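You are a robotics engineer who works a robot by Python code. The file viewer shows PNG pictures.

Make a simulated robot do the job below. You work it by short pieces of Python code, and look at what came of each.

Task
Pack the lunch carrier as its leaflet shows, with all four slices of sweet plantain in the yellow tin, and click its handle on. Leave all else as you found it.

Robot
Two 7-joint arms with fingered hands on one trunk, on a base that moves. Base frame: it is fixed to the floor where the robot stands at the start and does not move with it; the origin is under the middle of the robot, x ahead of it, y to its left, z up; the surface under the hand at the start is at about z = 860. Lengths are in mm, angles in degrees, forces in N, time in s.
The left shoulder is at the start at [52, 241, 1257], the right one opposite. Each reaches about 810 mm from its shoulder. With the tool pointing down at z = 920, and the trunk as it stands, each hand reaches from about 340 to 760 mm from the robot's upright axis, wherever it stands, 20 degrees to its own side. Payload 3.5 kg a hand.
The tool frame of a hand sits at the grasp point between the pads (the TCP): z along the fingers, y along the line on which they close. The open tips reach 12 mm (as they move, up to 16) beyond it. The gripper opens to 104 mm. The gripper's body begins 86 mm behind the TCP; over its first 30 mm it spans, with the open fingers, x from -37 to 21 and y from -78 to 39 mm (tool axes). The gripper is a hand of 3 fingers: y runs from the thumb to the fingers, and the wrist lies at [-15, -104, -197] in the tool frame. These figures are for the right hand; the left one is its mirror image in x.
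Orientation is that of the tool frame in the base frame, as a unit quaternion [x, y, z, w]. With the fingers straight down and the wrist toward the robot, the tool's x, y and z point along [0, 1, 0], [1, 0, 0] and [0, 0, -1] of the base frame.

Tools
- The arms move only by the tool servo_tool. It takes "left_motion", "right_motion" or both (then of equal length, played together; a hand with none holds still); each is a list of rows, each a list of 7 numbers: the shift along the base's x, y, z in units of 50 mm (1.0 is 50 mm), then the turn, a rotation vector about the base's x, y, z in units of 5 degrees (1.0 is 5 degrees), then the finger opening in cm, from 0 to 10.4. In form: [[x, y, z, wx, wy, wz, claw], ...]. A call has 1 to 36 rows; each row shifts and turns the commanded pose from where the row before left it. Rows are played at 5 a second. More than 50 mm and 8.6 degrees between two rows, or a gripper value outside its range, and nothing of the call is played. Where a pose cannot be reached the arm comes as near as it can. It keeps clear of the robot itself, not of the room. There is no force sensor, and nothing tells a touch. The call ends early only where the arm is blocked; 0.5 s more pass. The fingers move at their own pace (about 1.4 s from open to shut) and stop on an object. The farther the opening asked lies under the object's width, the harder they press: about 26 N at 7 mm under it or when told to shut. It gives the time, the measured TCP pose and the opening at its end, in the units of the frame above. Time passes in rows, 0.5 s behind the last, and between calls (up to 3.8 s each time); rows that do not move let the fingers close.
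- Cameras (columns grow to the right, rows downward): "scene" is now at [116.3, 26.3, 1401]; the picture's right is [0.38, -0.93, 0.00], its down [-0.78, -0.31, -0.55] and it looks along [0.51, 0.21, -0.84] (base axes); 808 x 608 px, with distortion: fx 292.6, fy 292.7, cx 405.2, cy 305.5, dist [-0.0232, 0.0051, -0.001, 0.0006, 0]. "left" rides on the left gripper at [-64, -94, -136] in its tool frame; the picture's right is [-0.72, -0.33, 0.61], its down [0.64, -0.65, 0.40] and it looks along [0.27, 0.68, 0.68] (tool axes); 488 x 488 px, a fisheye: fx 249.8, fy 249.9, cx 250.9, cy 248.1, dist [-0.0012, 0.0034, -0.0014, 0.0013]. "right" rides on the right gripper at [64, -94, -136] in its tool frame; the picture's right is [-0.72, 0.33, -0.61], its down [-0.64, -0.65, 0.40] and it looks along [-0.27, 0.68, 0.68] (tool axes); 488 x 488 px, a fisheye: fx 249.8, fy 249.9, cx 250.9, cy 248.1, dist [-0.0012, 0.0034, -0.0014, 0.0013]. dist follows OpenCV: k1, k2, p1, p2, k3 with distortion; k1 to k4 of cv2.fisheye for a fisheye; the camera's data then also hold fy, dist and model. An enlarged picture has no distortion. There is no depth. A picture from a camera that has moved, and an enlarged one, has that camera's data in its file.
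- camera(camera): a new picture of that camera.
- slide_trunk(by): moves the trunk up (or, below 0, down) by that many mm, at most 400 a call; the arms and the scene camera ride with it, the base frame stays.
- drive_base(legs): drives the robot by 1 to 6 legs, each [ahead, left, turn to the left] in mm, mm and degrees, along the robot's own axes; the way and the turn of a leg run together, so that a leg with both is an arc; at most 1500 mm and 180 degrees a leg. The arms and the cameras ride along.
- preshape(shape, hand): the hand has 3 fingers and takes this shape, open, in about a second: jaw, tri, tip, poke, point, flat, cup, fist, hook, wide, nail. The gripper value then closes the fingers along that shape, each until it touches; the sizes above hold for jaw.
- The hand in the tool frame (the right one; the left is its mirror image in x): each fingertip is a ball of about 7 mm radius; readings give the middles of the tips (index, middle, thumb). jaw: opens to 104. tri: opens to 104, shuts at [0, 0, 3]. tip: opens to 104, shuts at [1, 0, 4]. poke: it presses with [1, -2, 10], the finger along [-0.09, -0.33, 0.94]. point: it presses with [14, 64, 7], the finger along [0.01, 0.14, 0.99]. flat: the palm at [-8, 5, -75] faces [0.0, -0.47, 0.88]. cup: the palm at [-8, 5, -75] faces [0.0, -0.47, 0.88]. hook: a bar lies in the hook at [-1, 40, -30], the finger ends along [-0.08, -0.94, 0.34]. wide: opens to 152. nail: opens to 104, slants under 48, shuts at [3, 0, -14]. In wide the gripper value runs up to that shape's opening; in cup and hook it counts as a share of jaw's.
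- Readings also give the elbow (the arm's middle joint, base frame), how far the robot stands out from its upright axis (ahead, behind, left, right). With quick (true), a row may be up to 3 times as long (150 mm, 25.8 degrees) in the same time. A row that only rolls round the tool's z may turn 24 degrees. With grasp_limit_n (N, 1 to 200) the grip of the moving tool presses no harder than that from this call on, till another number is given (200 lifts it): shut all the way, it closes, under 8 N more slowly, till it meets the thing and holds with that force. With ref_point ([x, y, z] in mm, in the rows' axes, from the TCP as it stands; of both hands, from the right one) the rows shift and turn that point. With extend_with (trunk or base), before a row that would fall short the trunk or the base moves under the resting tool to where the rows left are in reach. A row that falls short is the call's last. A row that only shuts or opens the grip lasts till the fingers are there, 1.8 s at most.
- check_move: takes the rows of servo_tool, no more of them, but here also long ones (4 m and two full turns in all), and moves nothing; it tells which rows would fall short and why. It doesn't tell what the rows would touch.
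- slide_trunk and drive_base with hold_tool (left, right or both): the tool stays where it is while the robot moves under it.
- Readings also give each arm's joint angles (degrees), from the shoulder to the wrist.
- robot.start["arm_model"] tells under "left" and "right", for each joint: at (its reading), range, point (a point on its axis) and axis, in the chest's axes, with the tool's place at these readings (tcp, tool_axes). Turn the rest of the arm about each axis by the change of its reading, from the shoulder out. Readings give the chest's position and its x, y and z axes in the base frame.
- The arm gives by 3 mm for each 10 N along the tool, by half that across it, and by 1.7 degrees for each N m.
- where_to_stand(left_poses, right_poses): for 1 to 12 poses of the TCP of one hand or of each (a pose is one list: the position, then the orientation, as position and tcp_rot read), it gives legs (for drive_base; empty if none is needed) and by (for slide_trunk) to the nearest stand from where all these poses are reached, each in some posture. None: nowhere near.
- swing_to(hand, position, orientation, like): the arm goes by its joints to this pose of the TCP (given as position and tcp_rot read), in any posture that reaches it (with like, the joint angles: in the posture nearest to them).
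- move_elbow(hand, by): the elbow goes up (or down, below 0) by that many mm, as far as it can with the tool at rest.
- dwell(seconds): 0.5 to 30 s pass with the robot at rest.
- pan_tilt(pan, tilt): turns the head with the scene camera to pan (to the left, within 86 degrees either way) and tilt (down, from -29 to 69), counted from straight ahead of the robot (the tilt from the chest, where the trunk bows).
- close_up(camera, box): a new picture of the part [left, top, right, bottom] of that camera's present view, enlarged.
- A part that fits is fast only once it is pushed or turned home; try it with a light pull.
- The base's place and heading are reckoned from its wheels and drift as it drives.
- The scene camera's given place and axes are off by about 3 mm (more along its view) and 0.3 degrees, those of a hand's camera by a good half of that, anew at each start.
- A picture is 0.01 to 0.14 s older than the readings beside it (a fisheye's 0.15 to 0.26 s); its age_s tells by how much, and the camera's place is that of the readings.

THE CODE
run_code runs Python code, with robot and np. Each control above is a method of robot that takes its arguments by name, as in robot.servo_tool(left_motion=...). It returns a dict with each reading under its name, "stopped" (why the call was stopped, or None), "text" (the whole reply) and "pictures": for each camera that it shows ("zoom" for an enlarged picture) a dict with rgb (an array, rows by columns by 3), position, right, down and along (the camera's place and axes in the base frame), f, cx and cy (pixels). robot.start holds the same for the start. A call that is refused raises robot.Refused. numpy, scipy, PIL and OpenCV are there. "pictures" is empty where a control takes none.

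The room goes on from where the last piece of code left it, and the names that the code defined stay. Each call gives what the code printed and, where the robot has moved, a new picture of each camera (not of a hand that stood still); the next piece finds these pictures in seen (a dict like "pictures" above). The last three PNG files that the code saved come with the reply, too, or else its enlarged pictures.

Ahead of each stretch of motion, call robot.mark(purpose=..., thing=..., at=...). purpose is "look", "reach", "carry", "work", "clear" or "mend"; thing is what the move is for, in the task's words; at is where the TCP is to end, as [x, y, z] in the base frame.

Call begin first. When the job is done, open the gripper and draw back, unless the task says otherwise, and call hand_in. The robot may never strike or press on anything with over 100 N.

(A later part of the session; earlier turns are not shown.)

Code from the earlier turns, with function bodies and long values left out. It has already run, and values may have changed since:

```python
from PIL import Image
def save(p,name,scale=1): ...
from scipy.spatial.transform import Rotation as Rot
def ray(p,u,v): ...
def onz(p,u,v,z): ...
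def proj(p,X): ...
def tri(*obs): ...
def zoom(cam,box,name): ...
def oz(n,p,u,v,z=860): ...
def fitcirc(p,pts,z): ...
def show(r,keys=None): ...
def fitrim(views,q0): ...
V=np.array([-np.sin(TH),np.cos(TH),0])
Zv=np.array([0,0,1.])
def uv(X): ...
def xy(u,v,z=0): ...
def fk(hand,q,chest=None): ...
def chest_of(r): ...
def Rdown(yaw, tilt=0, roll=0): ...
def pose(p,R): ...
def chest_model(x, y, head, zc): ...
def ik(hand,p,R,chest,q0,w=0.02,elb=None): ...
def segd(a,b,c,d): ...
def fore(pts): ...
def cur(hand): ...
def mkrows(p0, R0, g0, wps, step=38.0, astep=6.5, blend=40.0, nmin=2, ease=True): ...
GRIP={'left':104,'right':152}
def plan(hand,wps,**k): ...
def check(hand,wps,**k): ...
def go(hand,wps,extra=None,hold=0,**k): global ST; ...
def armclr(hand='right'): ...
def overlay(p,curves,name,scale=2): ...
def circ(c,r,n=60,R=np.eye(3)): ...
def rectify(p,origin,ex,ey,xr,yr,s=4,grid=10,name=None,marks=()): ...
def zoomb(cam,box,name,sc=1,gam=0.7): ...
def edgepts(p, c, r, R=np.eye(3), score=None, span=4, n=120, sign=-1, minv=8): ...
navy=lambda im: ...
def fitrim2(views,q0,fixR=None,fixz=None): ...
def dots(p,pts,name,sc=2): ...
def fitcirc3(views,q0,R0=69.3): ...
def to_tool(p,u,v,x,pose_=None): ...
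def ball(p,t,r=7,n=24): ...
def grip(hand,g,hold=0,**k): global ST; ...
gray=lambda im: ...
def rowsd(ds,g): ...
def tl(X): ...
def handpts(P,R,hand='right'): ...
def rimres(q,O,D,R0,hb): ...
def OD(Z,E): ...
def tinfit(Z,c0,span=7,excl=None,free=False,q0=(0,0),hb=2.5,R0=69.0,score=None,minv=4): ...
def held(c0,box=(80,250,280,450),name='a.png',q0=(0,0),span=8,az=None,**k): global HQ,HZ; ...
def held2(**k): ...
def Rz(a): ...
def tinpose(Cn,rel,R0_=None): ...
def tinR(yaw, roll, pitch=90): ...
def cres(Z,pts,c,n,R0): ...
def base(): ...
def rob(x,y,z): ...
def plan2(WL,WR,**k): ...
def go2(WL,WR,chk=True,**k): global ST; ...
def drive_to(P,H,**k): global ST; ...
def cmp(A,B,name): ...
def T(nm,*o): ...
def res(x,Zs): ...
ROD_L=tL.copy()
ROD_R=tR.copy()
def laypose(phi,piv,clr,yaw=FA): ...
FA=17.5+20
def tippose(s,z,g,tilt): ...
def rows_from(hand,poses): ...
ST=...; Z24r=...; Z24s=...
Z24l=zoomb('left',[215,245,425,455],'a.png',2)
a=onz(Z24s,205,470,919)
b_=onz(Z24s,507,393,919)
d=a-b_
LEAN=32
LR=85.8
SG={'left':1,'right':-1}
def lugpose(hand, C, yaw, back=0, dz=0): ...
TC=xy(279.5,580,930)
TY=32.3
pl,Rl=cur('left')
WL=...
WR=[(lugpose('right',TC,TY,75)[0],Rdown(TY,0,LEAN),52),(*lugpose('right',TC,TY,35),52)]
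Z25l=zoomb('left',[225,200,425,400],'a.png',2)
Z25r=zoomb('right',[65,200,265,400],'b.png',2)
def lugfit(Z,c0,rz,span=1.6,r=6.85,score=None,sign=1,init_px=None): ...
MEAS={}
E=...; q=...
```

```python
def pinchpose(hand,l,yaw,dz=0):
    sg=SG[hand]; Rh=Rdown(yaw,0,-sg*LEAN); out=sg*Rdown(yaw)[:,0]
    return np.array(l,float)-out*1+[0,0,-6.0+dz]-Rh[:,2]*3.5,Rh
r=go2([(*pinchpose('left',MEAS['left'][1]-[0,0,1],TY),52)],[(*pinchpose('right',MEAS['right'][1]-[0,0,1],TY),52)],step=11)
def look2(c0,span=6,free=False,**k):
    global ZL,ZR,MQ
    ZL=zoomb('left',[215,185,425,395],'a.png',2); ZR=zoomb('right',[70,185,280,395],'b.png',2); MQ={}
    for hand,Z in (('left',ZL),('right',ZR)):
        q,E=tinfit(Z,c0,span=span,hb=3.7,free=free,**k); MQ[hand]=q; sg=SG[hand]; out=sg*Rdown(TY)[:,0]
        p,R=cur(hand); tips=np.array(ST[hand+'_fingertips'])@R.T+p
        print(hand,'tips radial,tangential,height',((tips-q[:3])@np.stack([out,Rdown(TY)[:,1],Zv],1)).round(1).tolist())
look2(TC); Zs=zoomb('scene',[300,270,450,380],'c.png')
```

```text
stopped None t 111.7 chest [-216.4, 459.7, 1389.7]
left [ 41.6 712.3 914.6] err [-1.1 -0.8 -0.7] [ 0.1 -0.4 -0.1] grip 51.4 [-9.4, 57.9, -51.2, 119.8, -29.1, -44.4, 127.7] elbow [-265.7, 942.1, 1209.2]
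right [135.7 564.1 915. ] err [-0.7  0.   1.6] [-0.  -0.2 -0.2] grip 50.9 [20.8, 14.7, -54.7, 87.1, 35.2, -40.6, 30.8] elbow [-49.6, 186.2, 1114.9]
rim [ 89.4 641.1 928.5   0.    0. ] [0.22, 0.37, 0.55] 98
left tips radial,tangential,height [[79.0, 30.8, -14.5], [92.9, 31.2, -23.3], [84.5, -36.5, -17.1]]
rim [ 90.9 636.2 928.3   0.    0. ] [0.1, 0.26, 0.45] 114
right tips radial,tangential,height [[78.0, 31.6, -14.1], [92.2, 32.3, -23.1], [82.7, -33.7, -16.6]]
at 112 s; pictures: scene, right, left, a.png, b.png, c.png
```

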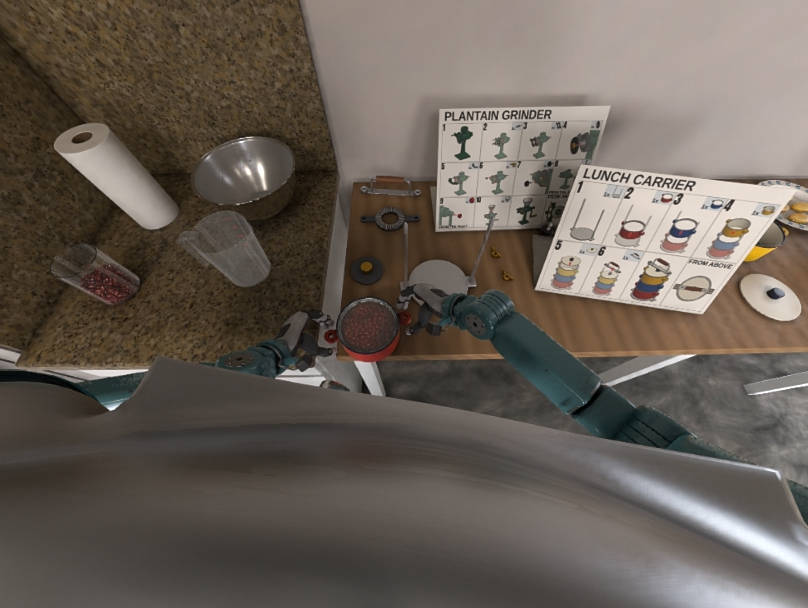

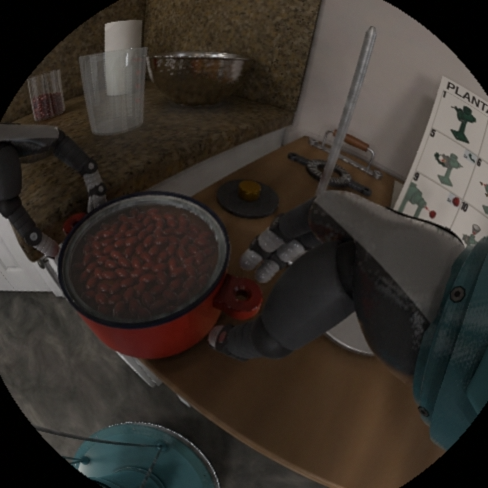

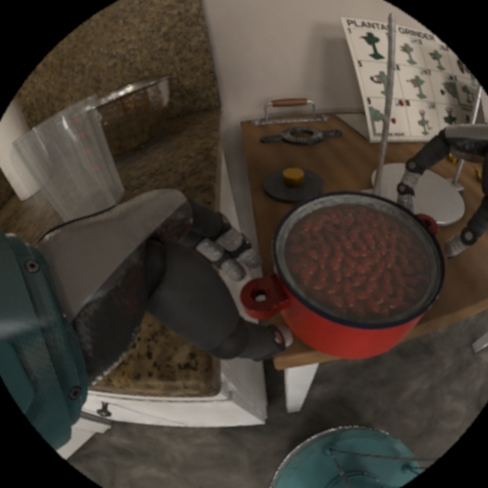

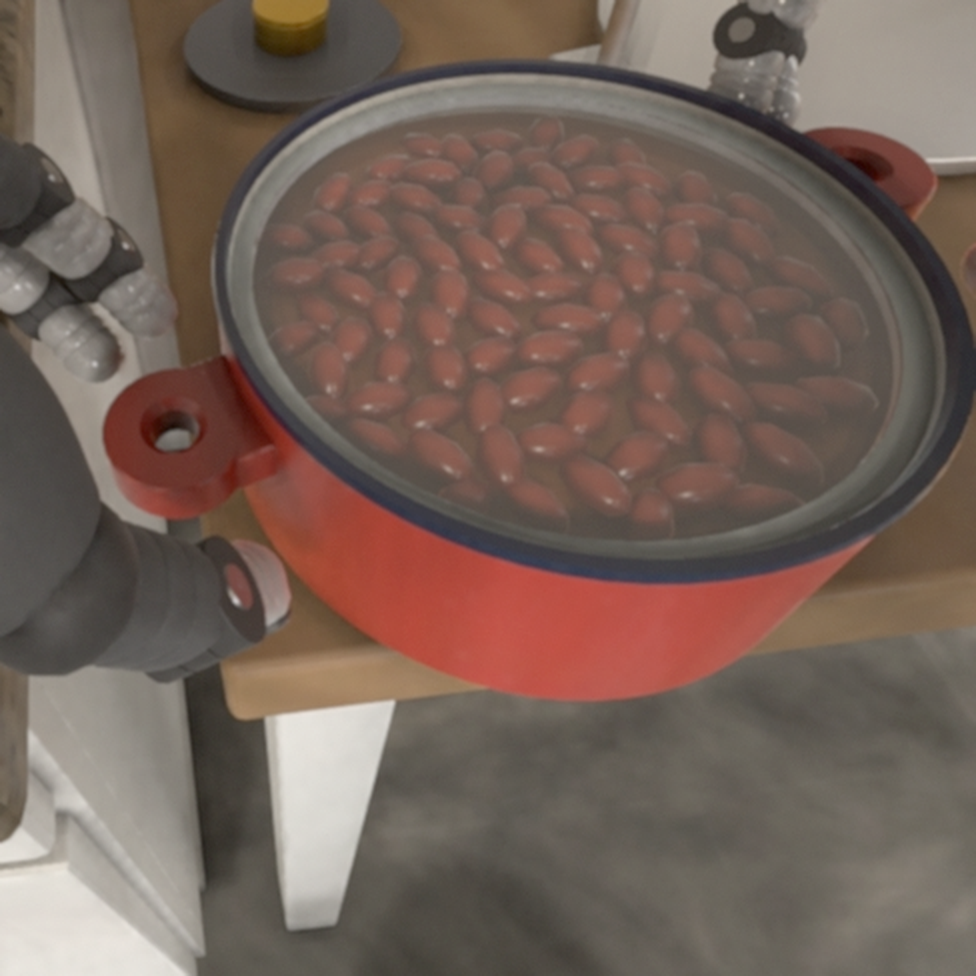

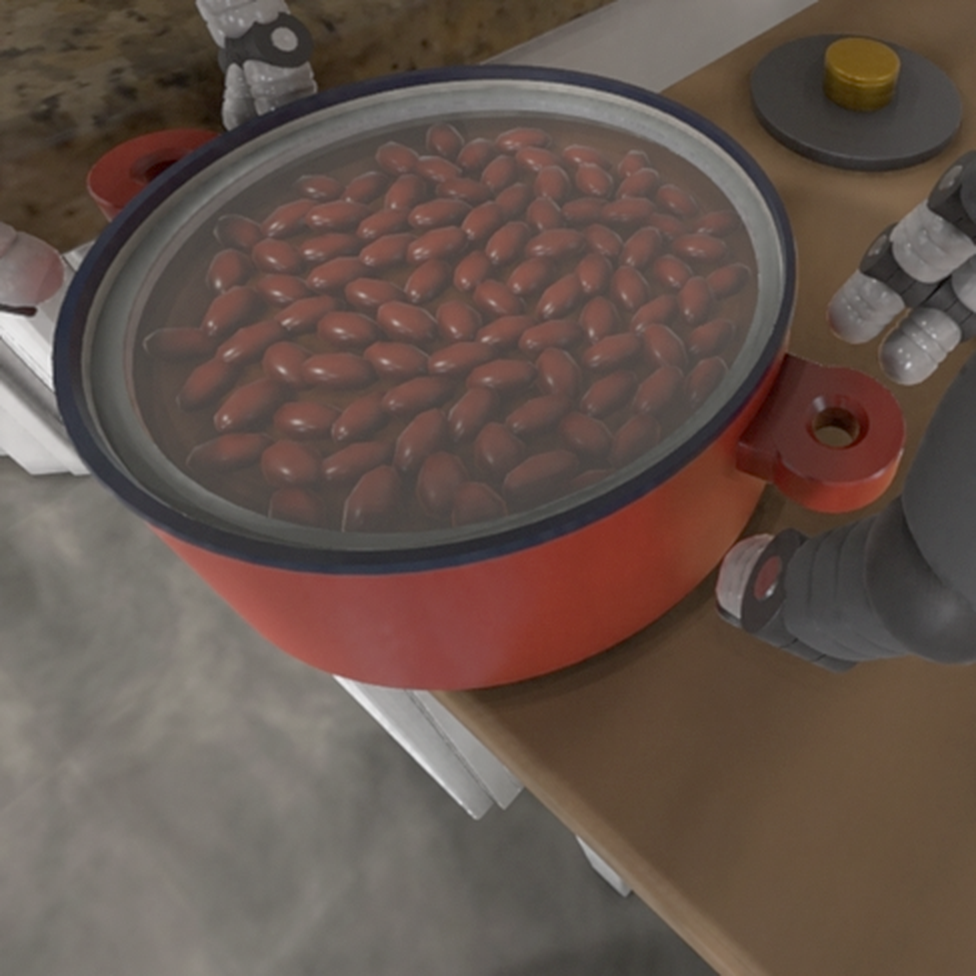

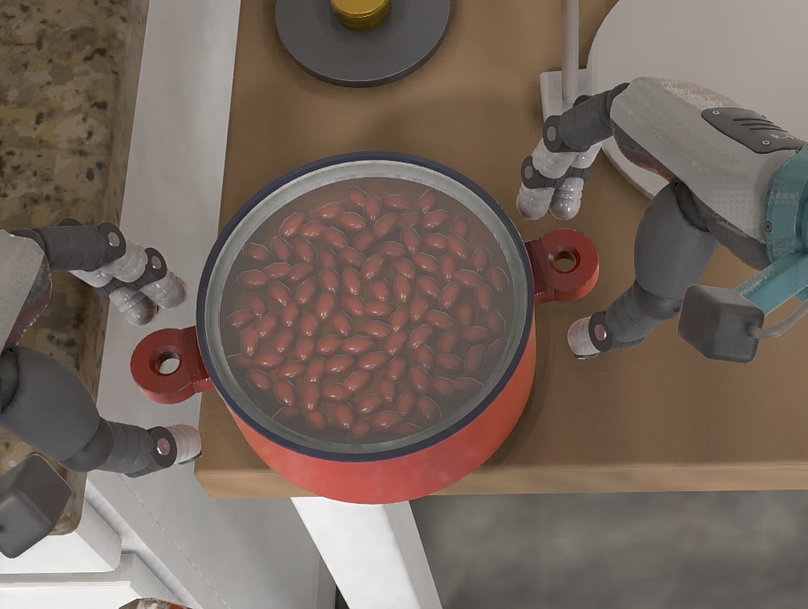

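```python
import inspect
p=robot.camera(camera='scene')['pictures']['scene']; Image.fromarray(p['rgb']).save('s.png')
print(TC,TY)
look2(np.array([TC[0],TC[1],929]))
```

```text
[ 92.2 637.2 930. ] 32.3
rim [ 89.5 641.  928.5   0.    0. ] [0.22, 0.37, 0.54] 96
left tips radial,tangential,height [[79.0, 30.8, -14.4], [92.9, 31.2, -23.2], [84.6, -36.5, -17.1]]
rim [ 90.9 636.2 928.3   0.    0. ] [0.1, 0.24, 0.49] 115
right tips radial,tangential,height [[78.0, 31.6, -14.1], [92.2, 32.3, -23.1], [82.7, -33.7, -16.6]]
at 112 s; pictures: s.png, a.png, b.png
```

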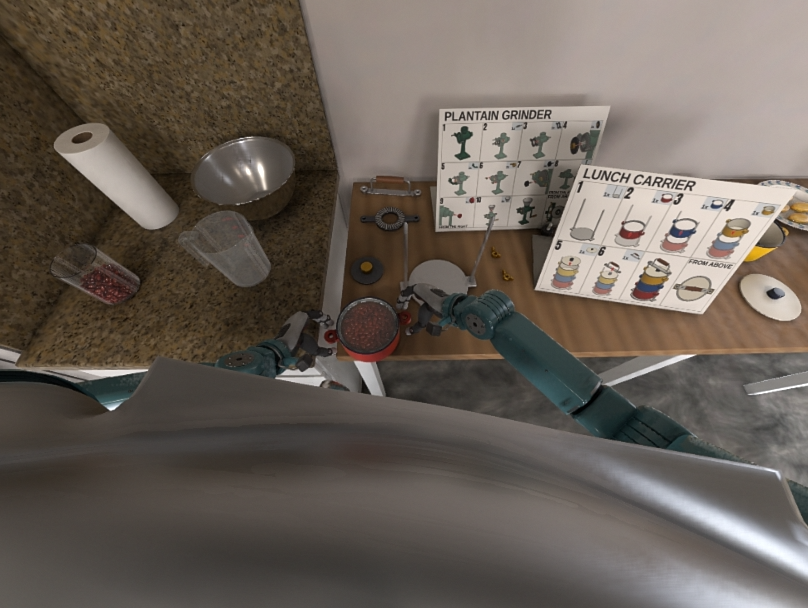

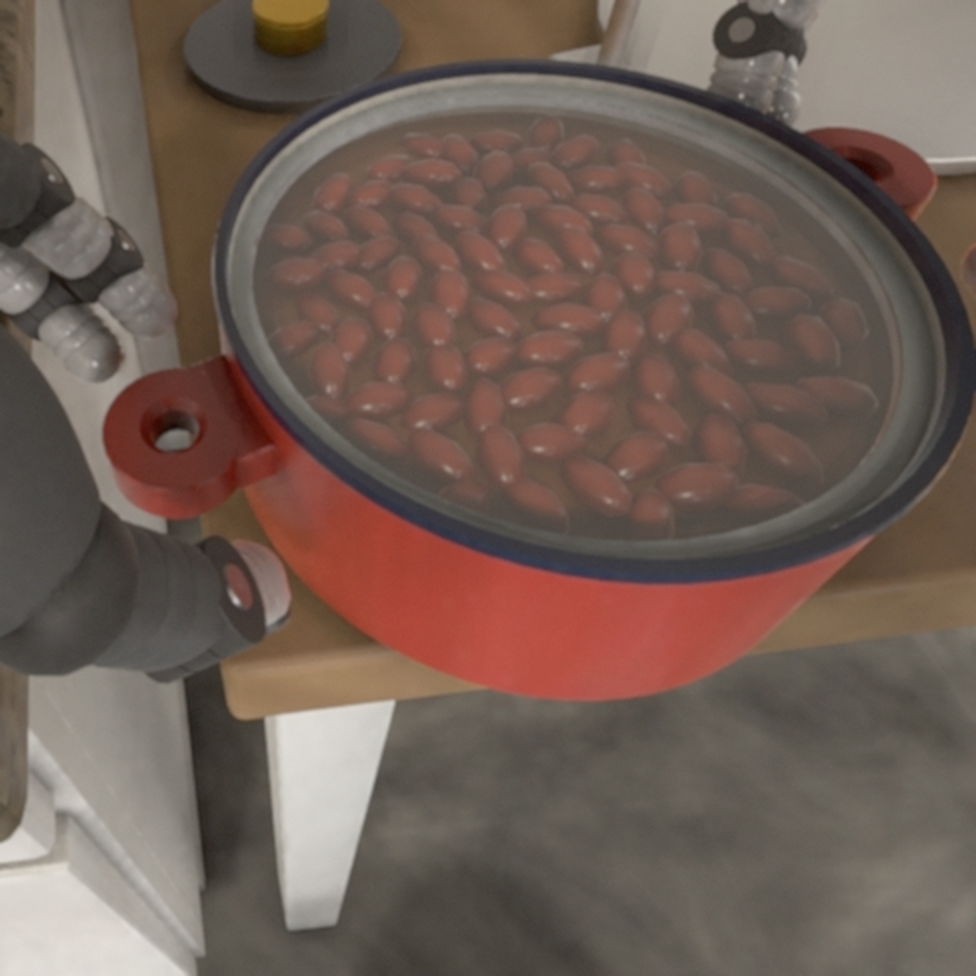

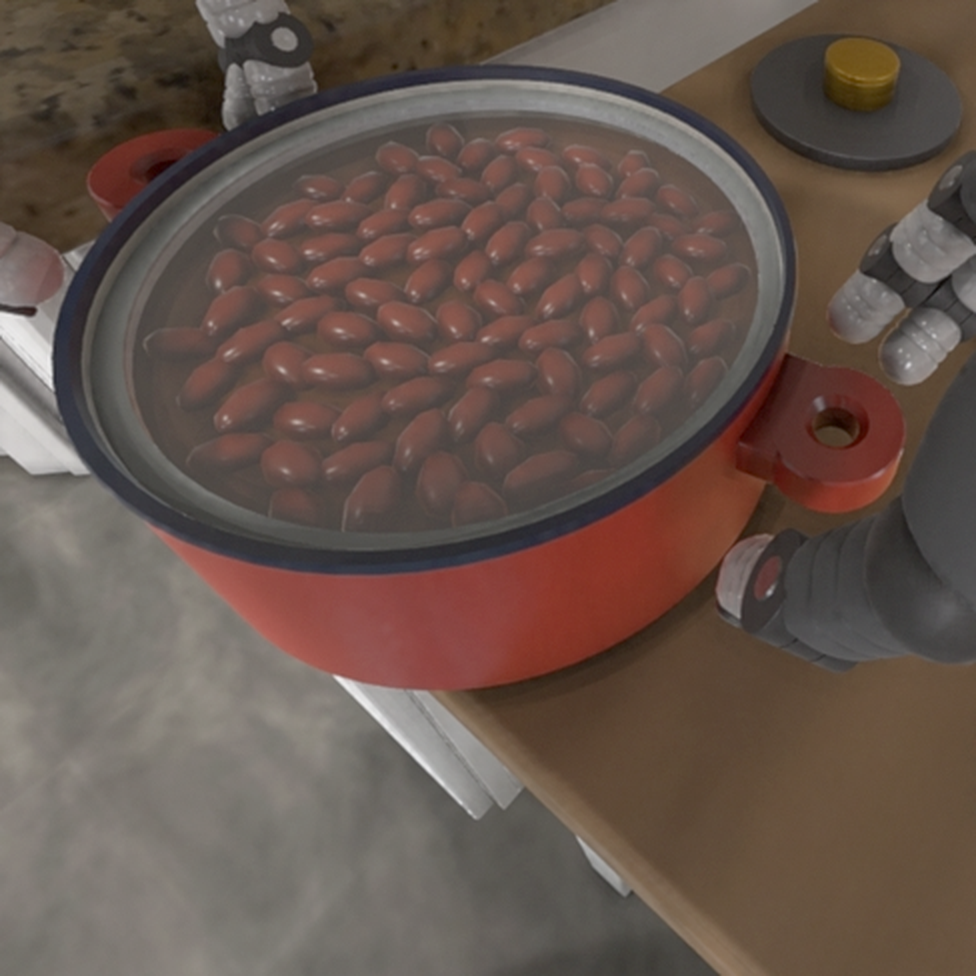

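```python
robot.mark(purpose='reach',thing='red tin',at=[41.6,712.3,914.])
Yt=Rdown(TY)[:,1]; Xt=Rdown(TY)[:,0]
dL=Yt*2.5+[0,0,-0.8]; dR=SG['right']*Xt*1.5+Yt*0.8+[0,0,-1.2]
a=rowsd([dL],42)+rowsd([[0,0,0]],0); b=rowsd([dR],42)+rowsd([[0,0,0]],0)
ST=robot.servo_tool(left_motion=a,right_motion=b,grasp_limit_n=200); GRIP['left']=GRIP['right']=0
show(ST,['position','grip','fingertips','t'])
look2(np.array([90,639,928.4]))
```

```text
stopped None
t 114.0
left_position [45.0, 713.8, 912.4]
left_tcp_rot [0.465, 0.841, -0.131, 0.244]
left_grip_width 19.3
left_fingertips [[-5.5, 17.1, 4.2], [11.0, 16.4, 4.3], [0.2, -20.9, 3.2]]
left_joint angles [-9.0, 57.8, -51.1, 119.3, -28.6, -44.0, 127.5]
left_elbow [-267.0, 939.0, 1207.7]
right_position [136.3, 564.1, 913.8]
right_tcp_rot [0.465, 0.842, 0.134, -0.24]
right_grip_width 21.9
right_fingertips [[6.5, 20.6, 4.0], [-11.1, 18.3, 4.0], [-0.4, -17.8, 3.7]]
right_joint angles [21.0, 14.7, -54.7, 86.7, 35.4, -40.2, 30.5]
right_elbow [-51.2, 183.4, 1116.1]
robot x, y, heading [-226.2, 456.7, 6.4]
chest position [-216.1, 459.8, 1389.7]
chest axes [[0.9932, 0.1135, -0.0275], [-0.1136, 0.9935, 0.0001], [0.0273, 0.003, 0.9996]]
stands out [438.0, 240.0, 558.0, 368.0]
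trunk travel left (down, up) [-485.0, 269.0]
head pan, tilt [10.0, 62.1]
rim [ 86.6 641.4 928.7   0.    0. ] [0.15, 0.36, 0.63] 95
left tips radial,tangential,height [[76.5, 20.6, -16.8], [90.5, 20.0, -25.7], [81.9, -17.4, -19.2]]
rim [ 90.3 636.6 929.5   0.    0. ] [0.1, 0.24, 0.42] 117
right tips radial,tangential,height [[78.3, 20.8, -15.6], [93.2, 18.5, -24.9], [84.2, -17.6, -19.1]]
at 114 s; pictures: scene, right, left, a.png, b.png
```

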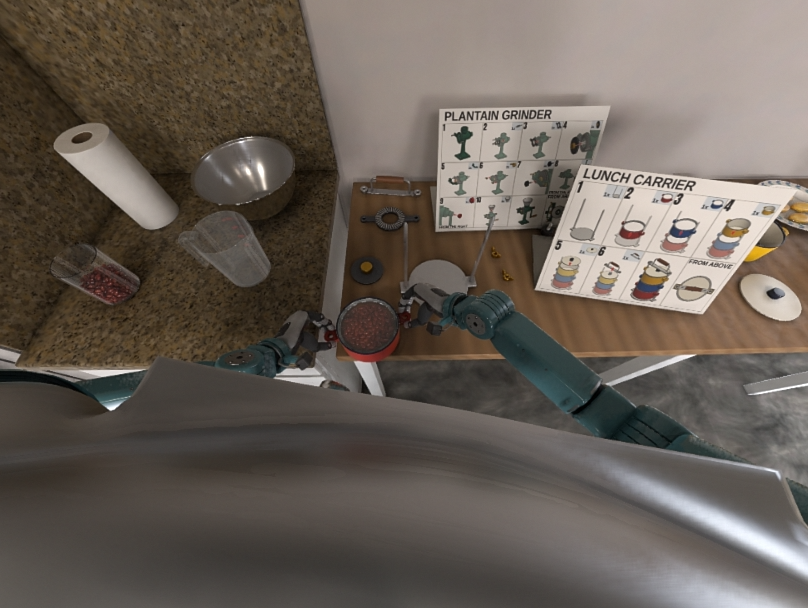

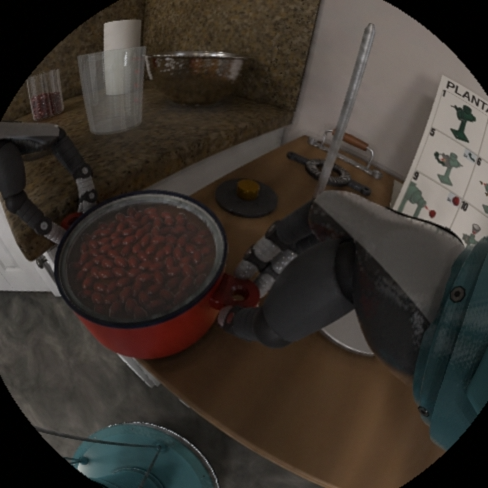

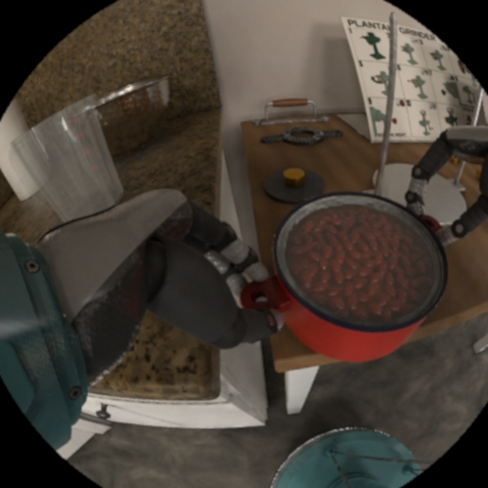

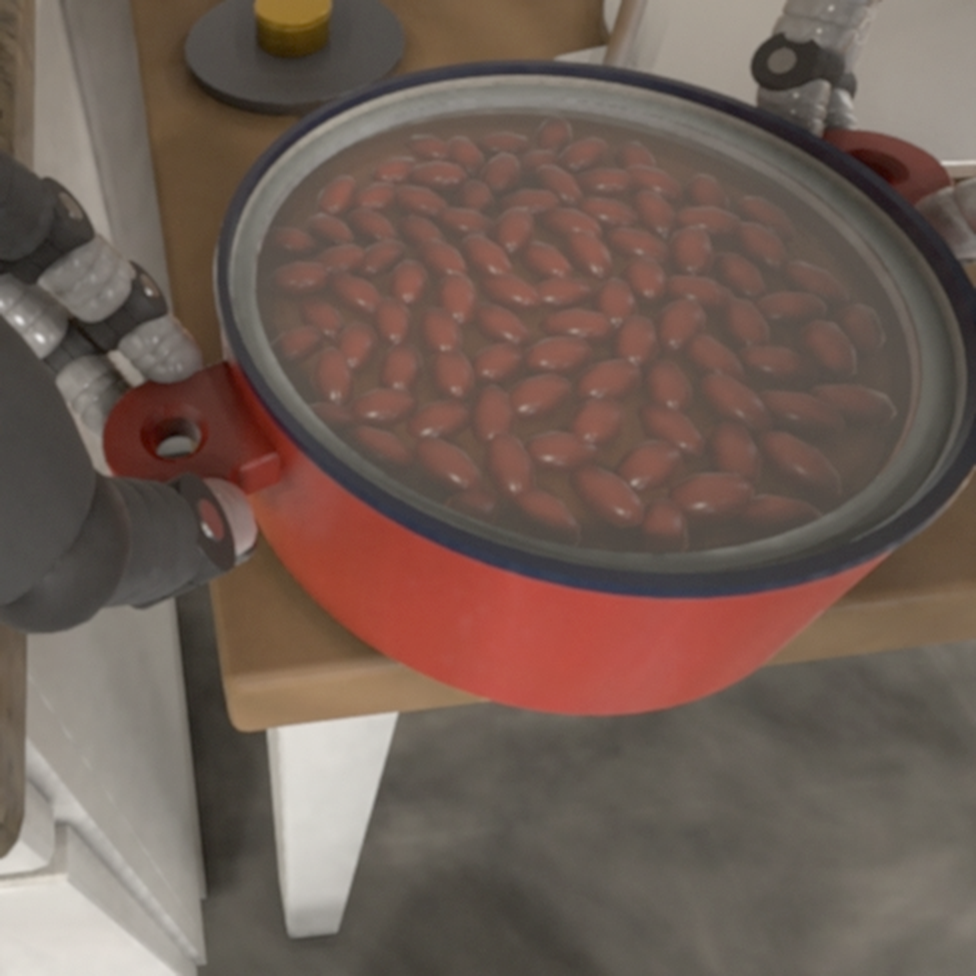

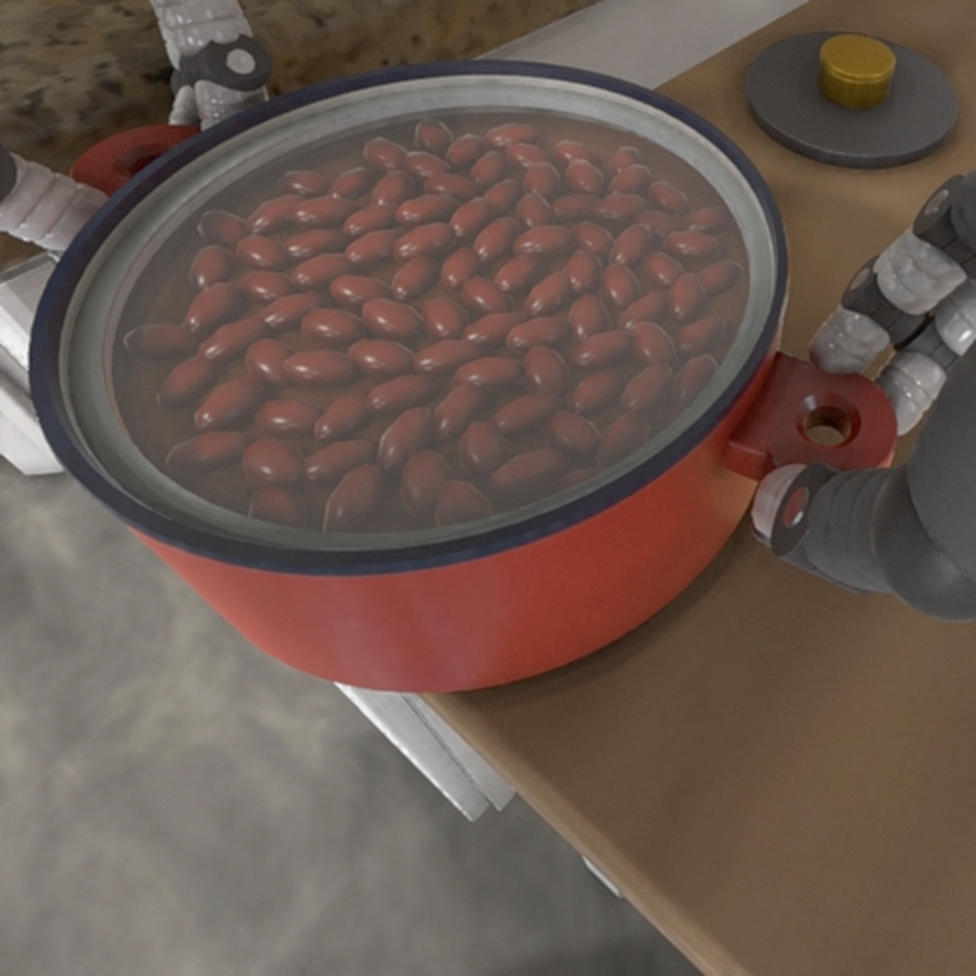

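```python
robot.mark(purpose='carry',thing='red tin',at=[45,713.8,937.])
a=rowsd([[0,0,4],[0,0,8],[0,0,8],[0,0,4]],0)
ST=robot.servo_tool(left_motion=a,right_motion=a)
show(ST,['position','grip','fingertips','tcp_rot'])
look2(np.array([88,639,951]),free=True)
```

```text
stopped None
left_position [44.9, 715.2, 936.2]
left_tcp_rot [0.463, 0.843, -0.133, 0.241]
left_grip_width 17.6
left_fingertips [[-8.1, 15.4, 4.5], [11.4, 16.3, 3.3], [1.3, -20.1, 3.3]]
right_position [135.6, 565.7, 938.4]
right_tcp_rot [0.465, 0.842, 0.135, -0.239]
right_grip_width 19.5
right_fingertips [[6.1, 19.1, 4.0], [-10.6, 17.2, 4.2], [-0.4, -17.8, 3.7]]
chest position [-215.9, 460.1, 1390.0]
rim [ 86.2 642.2 952.7   0.7  -0.1] [0.12, 0.23, 0.45] 87
left tips radial,tangential,height [[74.5, 19.5, -16.1], [91.7, 20.3, -25.4], [83.1, -16.1, -20.0]]
rim [ 88.7 638.4 951.3   0.1  -0.3] [0.08, 0.19, 0.37] 117
right tips radial,tangential,height [[79.3, 19.9, -13.0], [93.3, 18.0, -22.0], [84.8, -17.0, -16.4]]
at 115 s; pictures: scene, right, left, a.png, b.png
```

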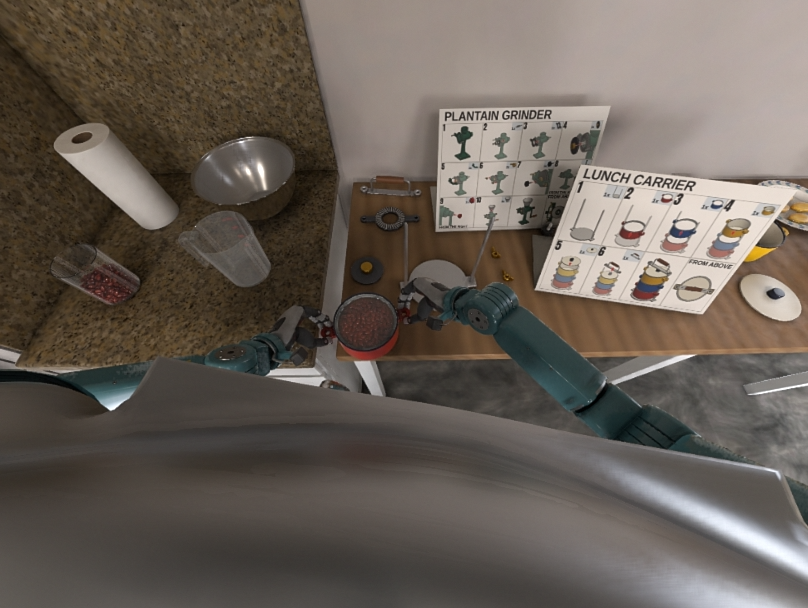

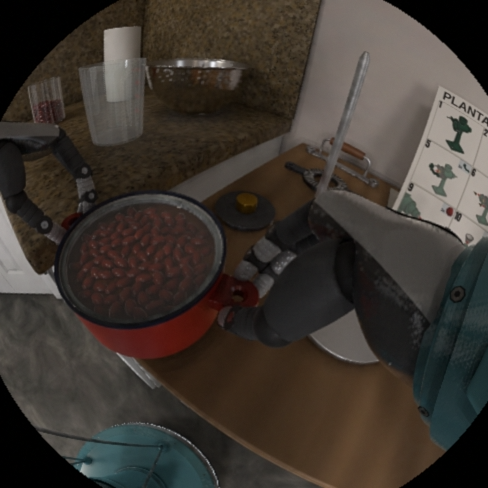

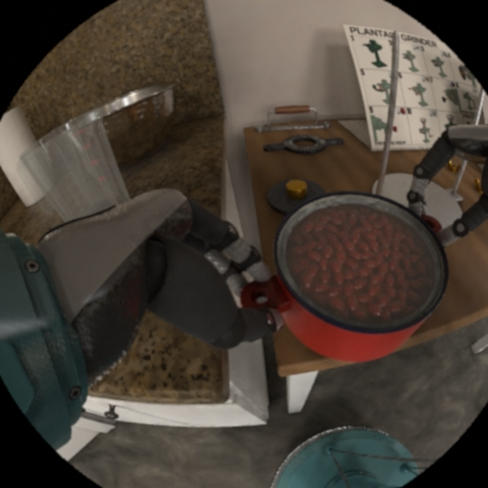

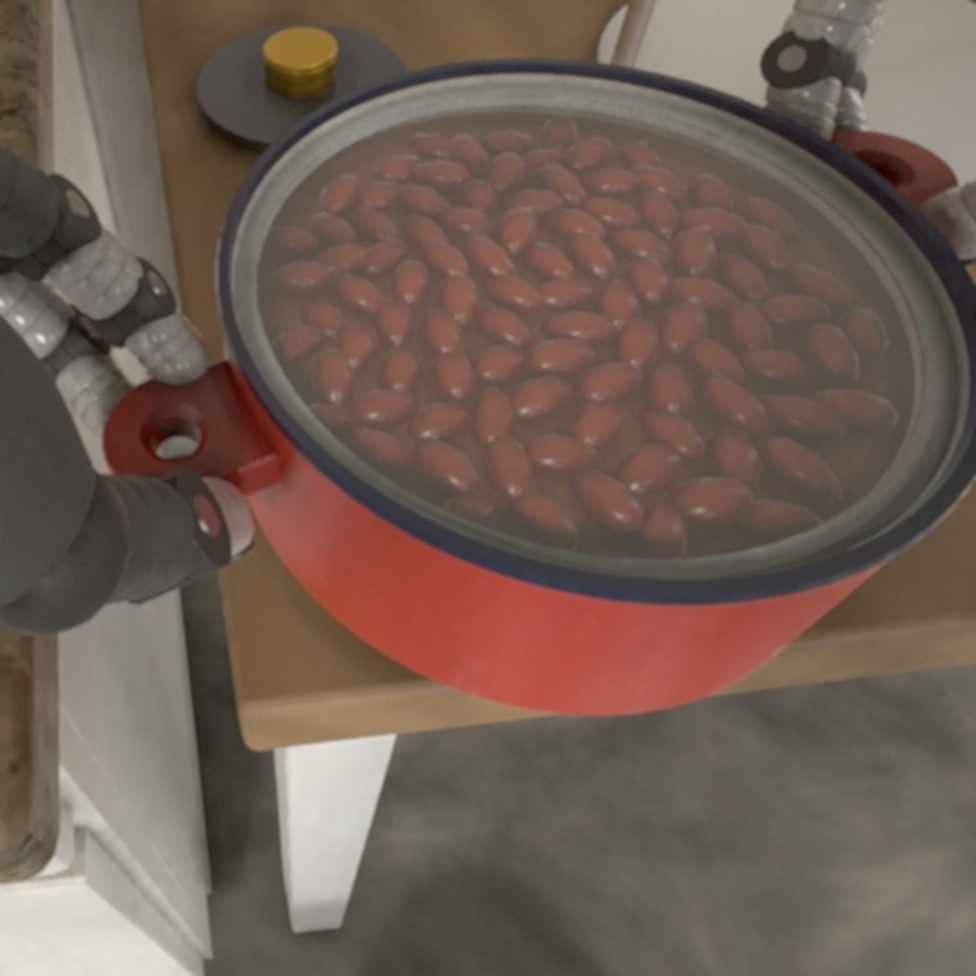

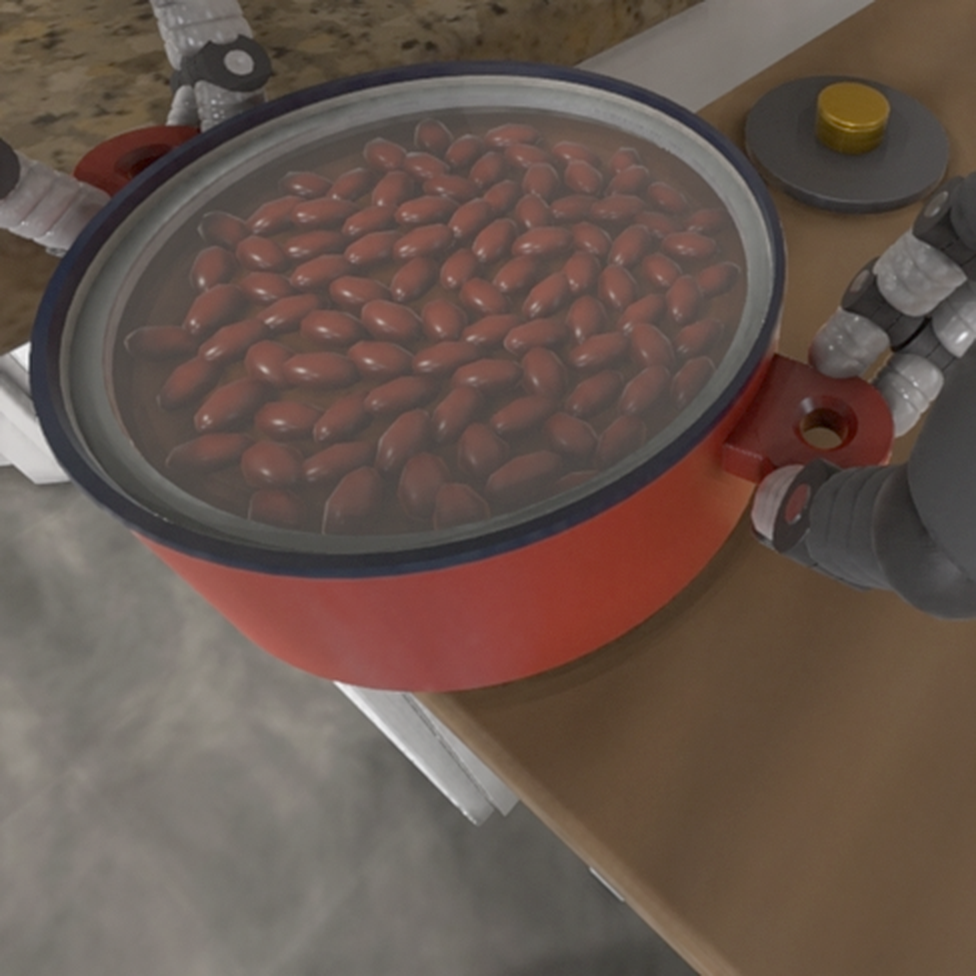

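```python
robot.mark(purpose='carry',thing='red tin',at=[45,715,1166.])
ST=robot.slide_trunk(by=230)
show(ST,['position','grip','fingertips','tcp_rot','joint ang','trunk'])
look2(np.array([88,640,1182]),free=True)
```

```text
stopped None
left_position [45.0, 715.1, 1166.5]
left_tcp_rot [0.464, 0.842, -0.133, 0.241]
left_grip_width 16.7
left_fingertips [[-6.5, 16.3, 4.7], [11.4, 16.3, 3.3], [0.2, -19.0, 3.1]]
left_joint angles [-30.6, 39.0, -17.5, 123.6, -6.9, -39.0, 85.7]
right_position [136.7, 564.7, 1167.1]
right_tcp_rot [0.465, 0.842, 0.134, -0.24]
right_grip_width 19.4
right_fingertips [[6.6, 19.8, 4.0], [-10.6, 17.2, 4.2], [-0.5, -16.5, 3.1]]
right_joint angles [17.4, 11.9, -47.8, 89.5, 34.9, -47.1, 26.3]
chest position [-224.5, 459.3, 1620.0]
trunk travel left (down, up) [-715.0, 39.0]
rim [  88.   642.4 1182.6    0.3    0.8] [0.1, 0.24, 0.45] 91
left tips radial,tangential,height [[76.4, 18.8, -16.7], [92.3, 18.8, -25.0], [82.9, -16.5, -18.9]]
rim [  90.6  638.4 1181.8   -0.2    0.5] [0.09, 0.19, 0.36] 101
right tips radial,tangential,height [[79.3, 19.4, -14.5], [93.7, 16.8, -23.8], [85.7, -16.9, -17.6]]
at 119 s; pictures: scene, right, left, a.png, b.png
```

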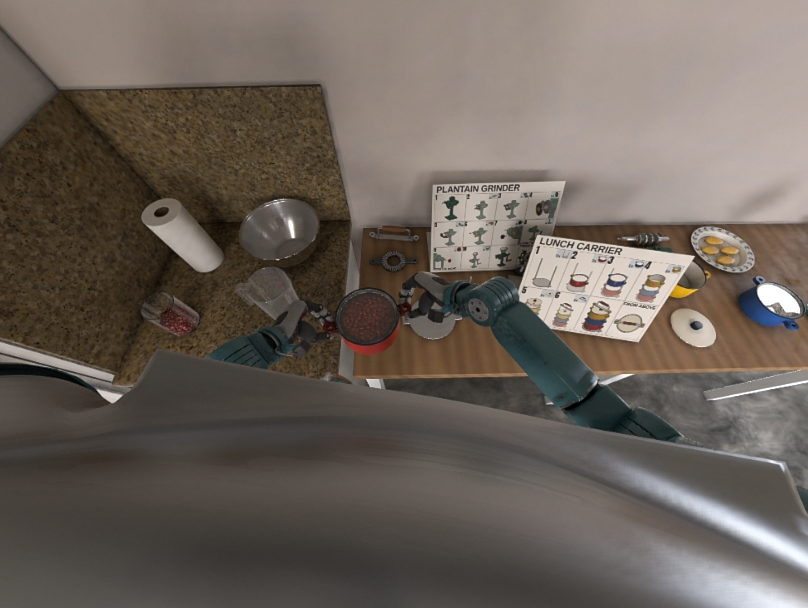

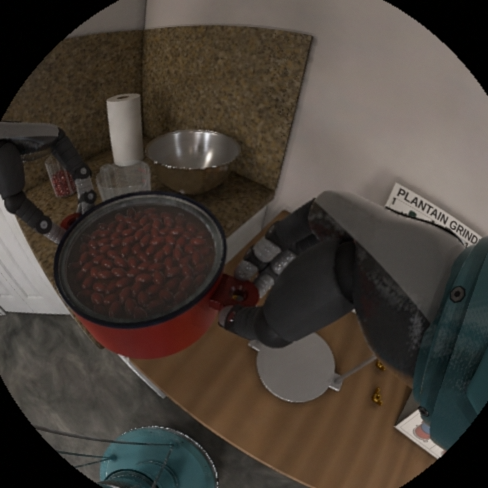

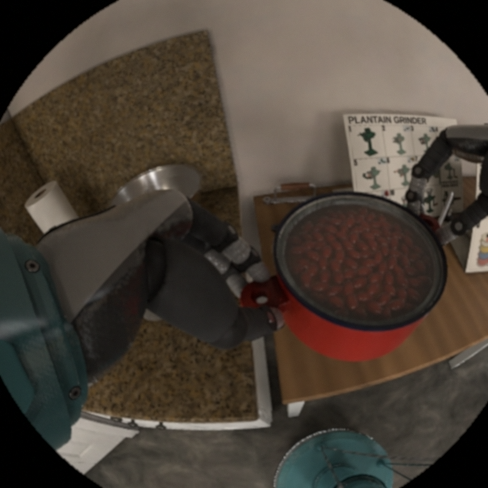

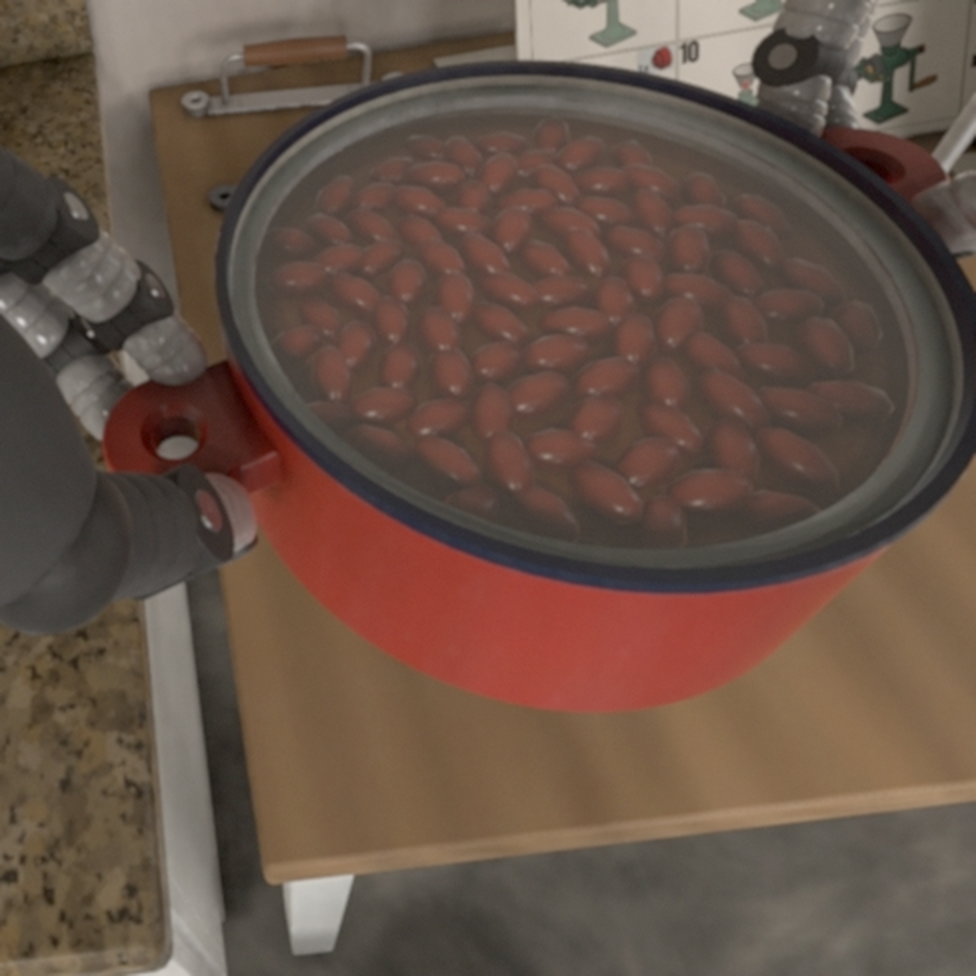

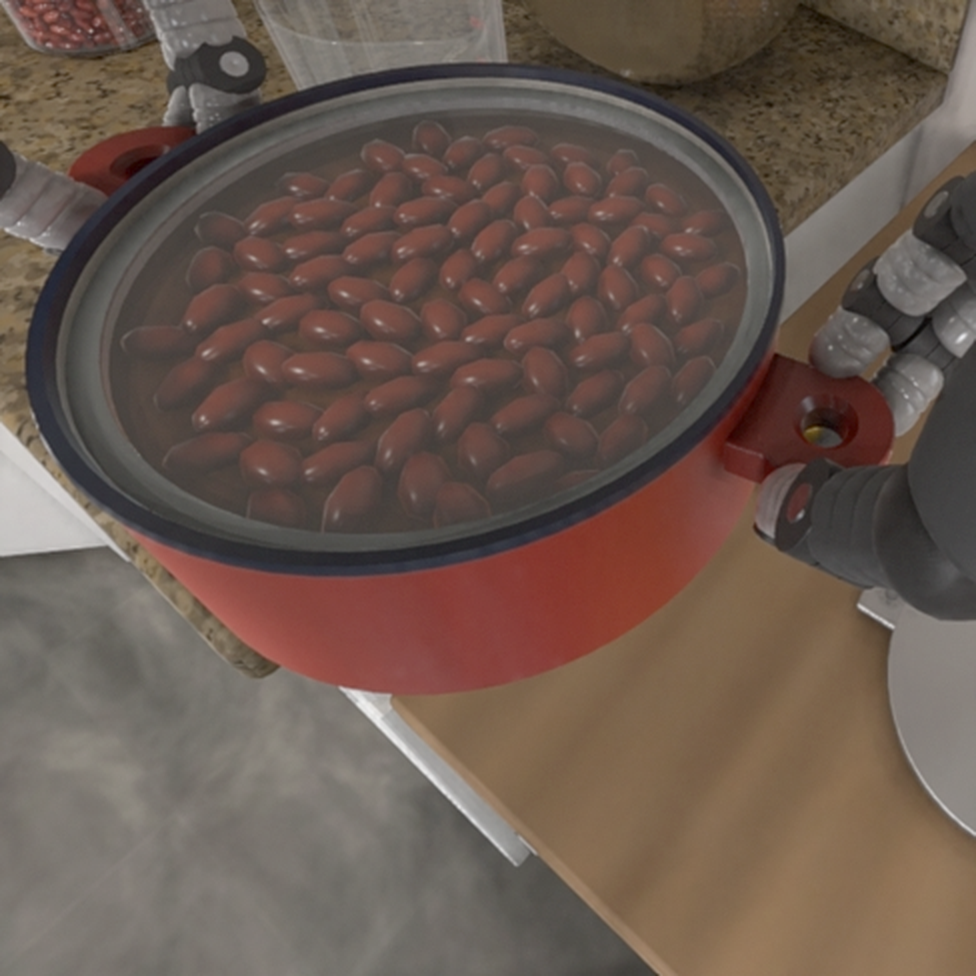

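```python
def rigidrows(wps,step=22.,astep=3.,blend=25.,C=None,**k):
    # wps: list of (dC, rotation matrix or yaw deg) relative to now, about C
    pL,RL=cur('left'); pR,RR=cur('right')
    if C is None: C=(pL+pR)/2
    W=[(C+np.array(d,float),(Rz(y) if np.isscalar(y) else y),0) for d,y in wps]
    rows=mkrows(C,np.eye(3),0,W,step=step,astep=astep,blend=blend,**k)
    c=C.copy(); Q=np.eye(3); a=[]; b=[]; prev={'l':pL,'r':pR}
    for r in rows:
        c=c+np.array(r[:3])*50; Q=Rot.from_rotvec(np.radians(np.array(r[3:6])*5)).as_matrix()@Q
        for key,p0,out,h in (('l',pL,a,'left'),('r',pR,b,'right')):
            p=c+Q@(p0-C); out.append([float(x) for x in (*((p-prev[key])/50),*r[3:6],GRIP[h]/10)]); prev[key]=p
    return a,b
def rigid(wps,chk=True,**k):
    global ST
    a,b=rigidrows(wps,**k)
    if chk:
        c=robot.check_move(left_motion=a,right_motion=b)
        if 'every row is in reach' not in c['text']: print(c['text']); return None
    ST=robot.servo_tool(left_motion=a,right_motion=b)
    print(len(a),'rows'); show(ST,['position','grip','joint ang','elbow']); return ST
FC=(np.array(ROD_L)+np.array(ROD_R))/2; print(FC,ROD_L,ROD_R)
d=np.array(ROD_L)-np.array(ROD_R); FY=np.degrees(np.arctan2(-d[0],d[1])); print(FY)
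C0=np.array([89.3,640.4,1182.])
dd=FC-C0; dd[2]=0
robot.mark(purpose='carry',thing='red tin',at=[245,596,1166.])
r=rigid([(dd,FY-TY)],C=C0)
if r: TY=FY
```

```text
[ 277.4  515.3 1101.2] [ 245.  596. 1101.] [ 309.8  434.6 1101.5]
21.85872436701491
12 rows
stopped None
left_position [246.2, 597.0, 1164.5]
left_grip_width 16.7
left_joint angles [15.4, 18.9, -38.0, 90.2, 8.0, -46.0, 68.3]
left_elbow [-144.3, 793.8, 1345.9]
right_position [311.6, 432.4, 1166.8]
right_grip_width 19.3
right_joint angles [34.0, 17.7, -38.6, 60.3, 65.3, -42.4, 1.1]
right_elbow [10.2, 171.3, 1391.2]
chest position [-224.4, 459.1, 1621.0]
at 122 s; pictures: scene, right, left
```

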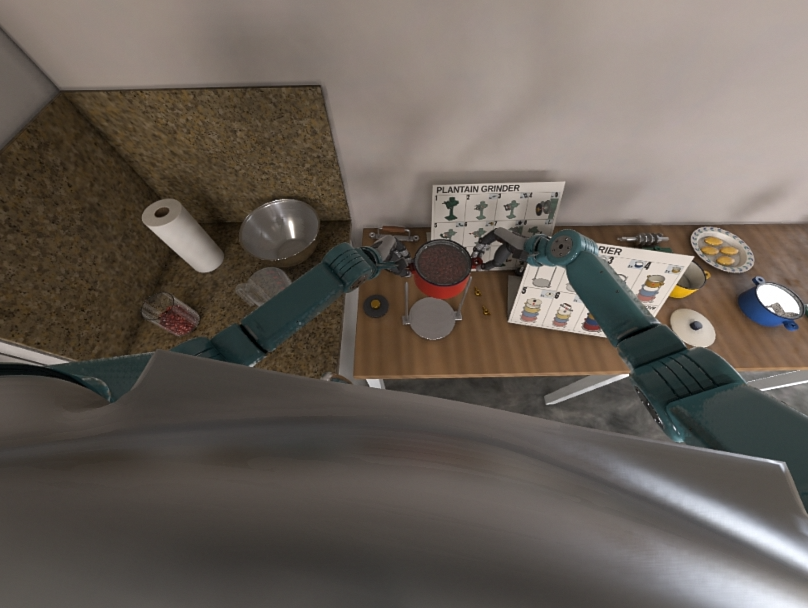

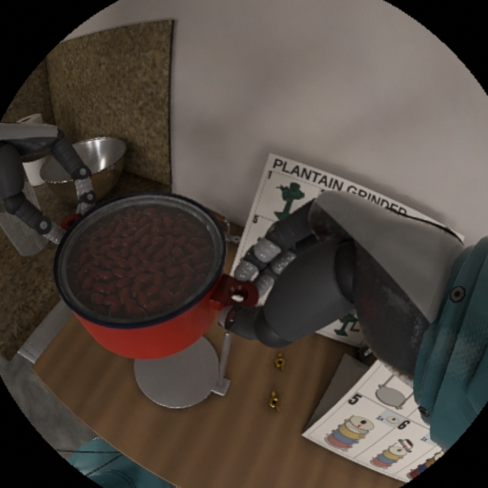

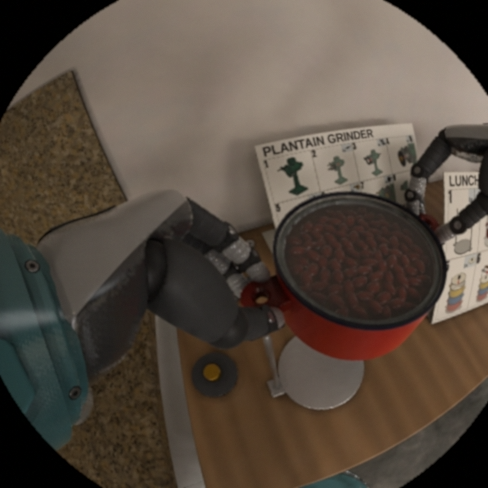

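```python
look2(np.array([277.4,515.3,1181]),free=True)
ZL2=zoomb('left',[225,275,355,405],'a.png',2); ZR2=zoomb('right',[135,275,265,405],'b.png',2)
ZS=zoomb('scene',[385,232,500,347],'c.png',1.5)
print(ZL2['rgb'].shape,ZS['rgb'].shape)
```

```text
rim [ 275.6  516.2 1181.4    0.1    0.9] [0.09, 0.22, 0.42] 91
left tips radial,tangential,height [[77.9, 19.0, -17.4], [93.8, 19.1, -25.7], [82.9, -16.6, -19.6]]
rim [ 277.6  513.6 1181.7   -0.     1. ] [0.11, 0.29, 0.45] 109
right tips radial,tangential,height [[80.3, 21.1, -14.8], [94.8, 18.6, -24.1], [86.8, -15.2, -17.8]]
(488, 488, 3) (609, 808, 3)
at 122 s; pictures: a.png, b.png, c.png
```

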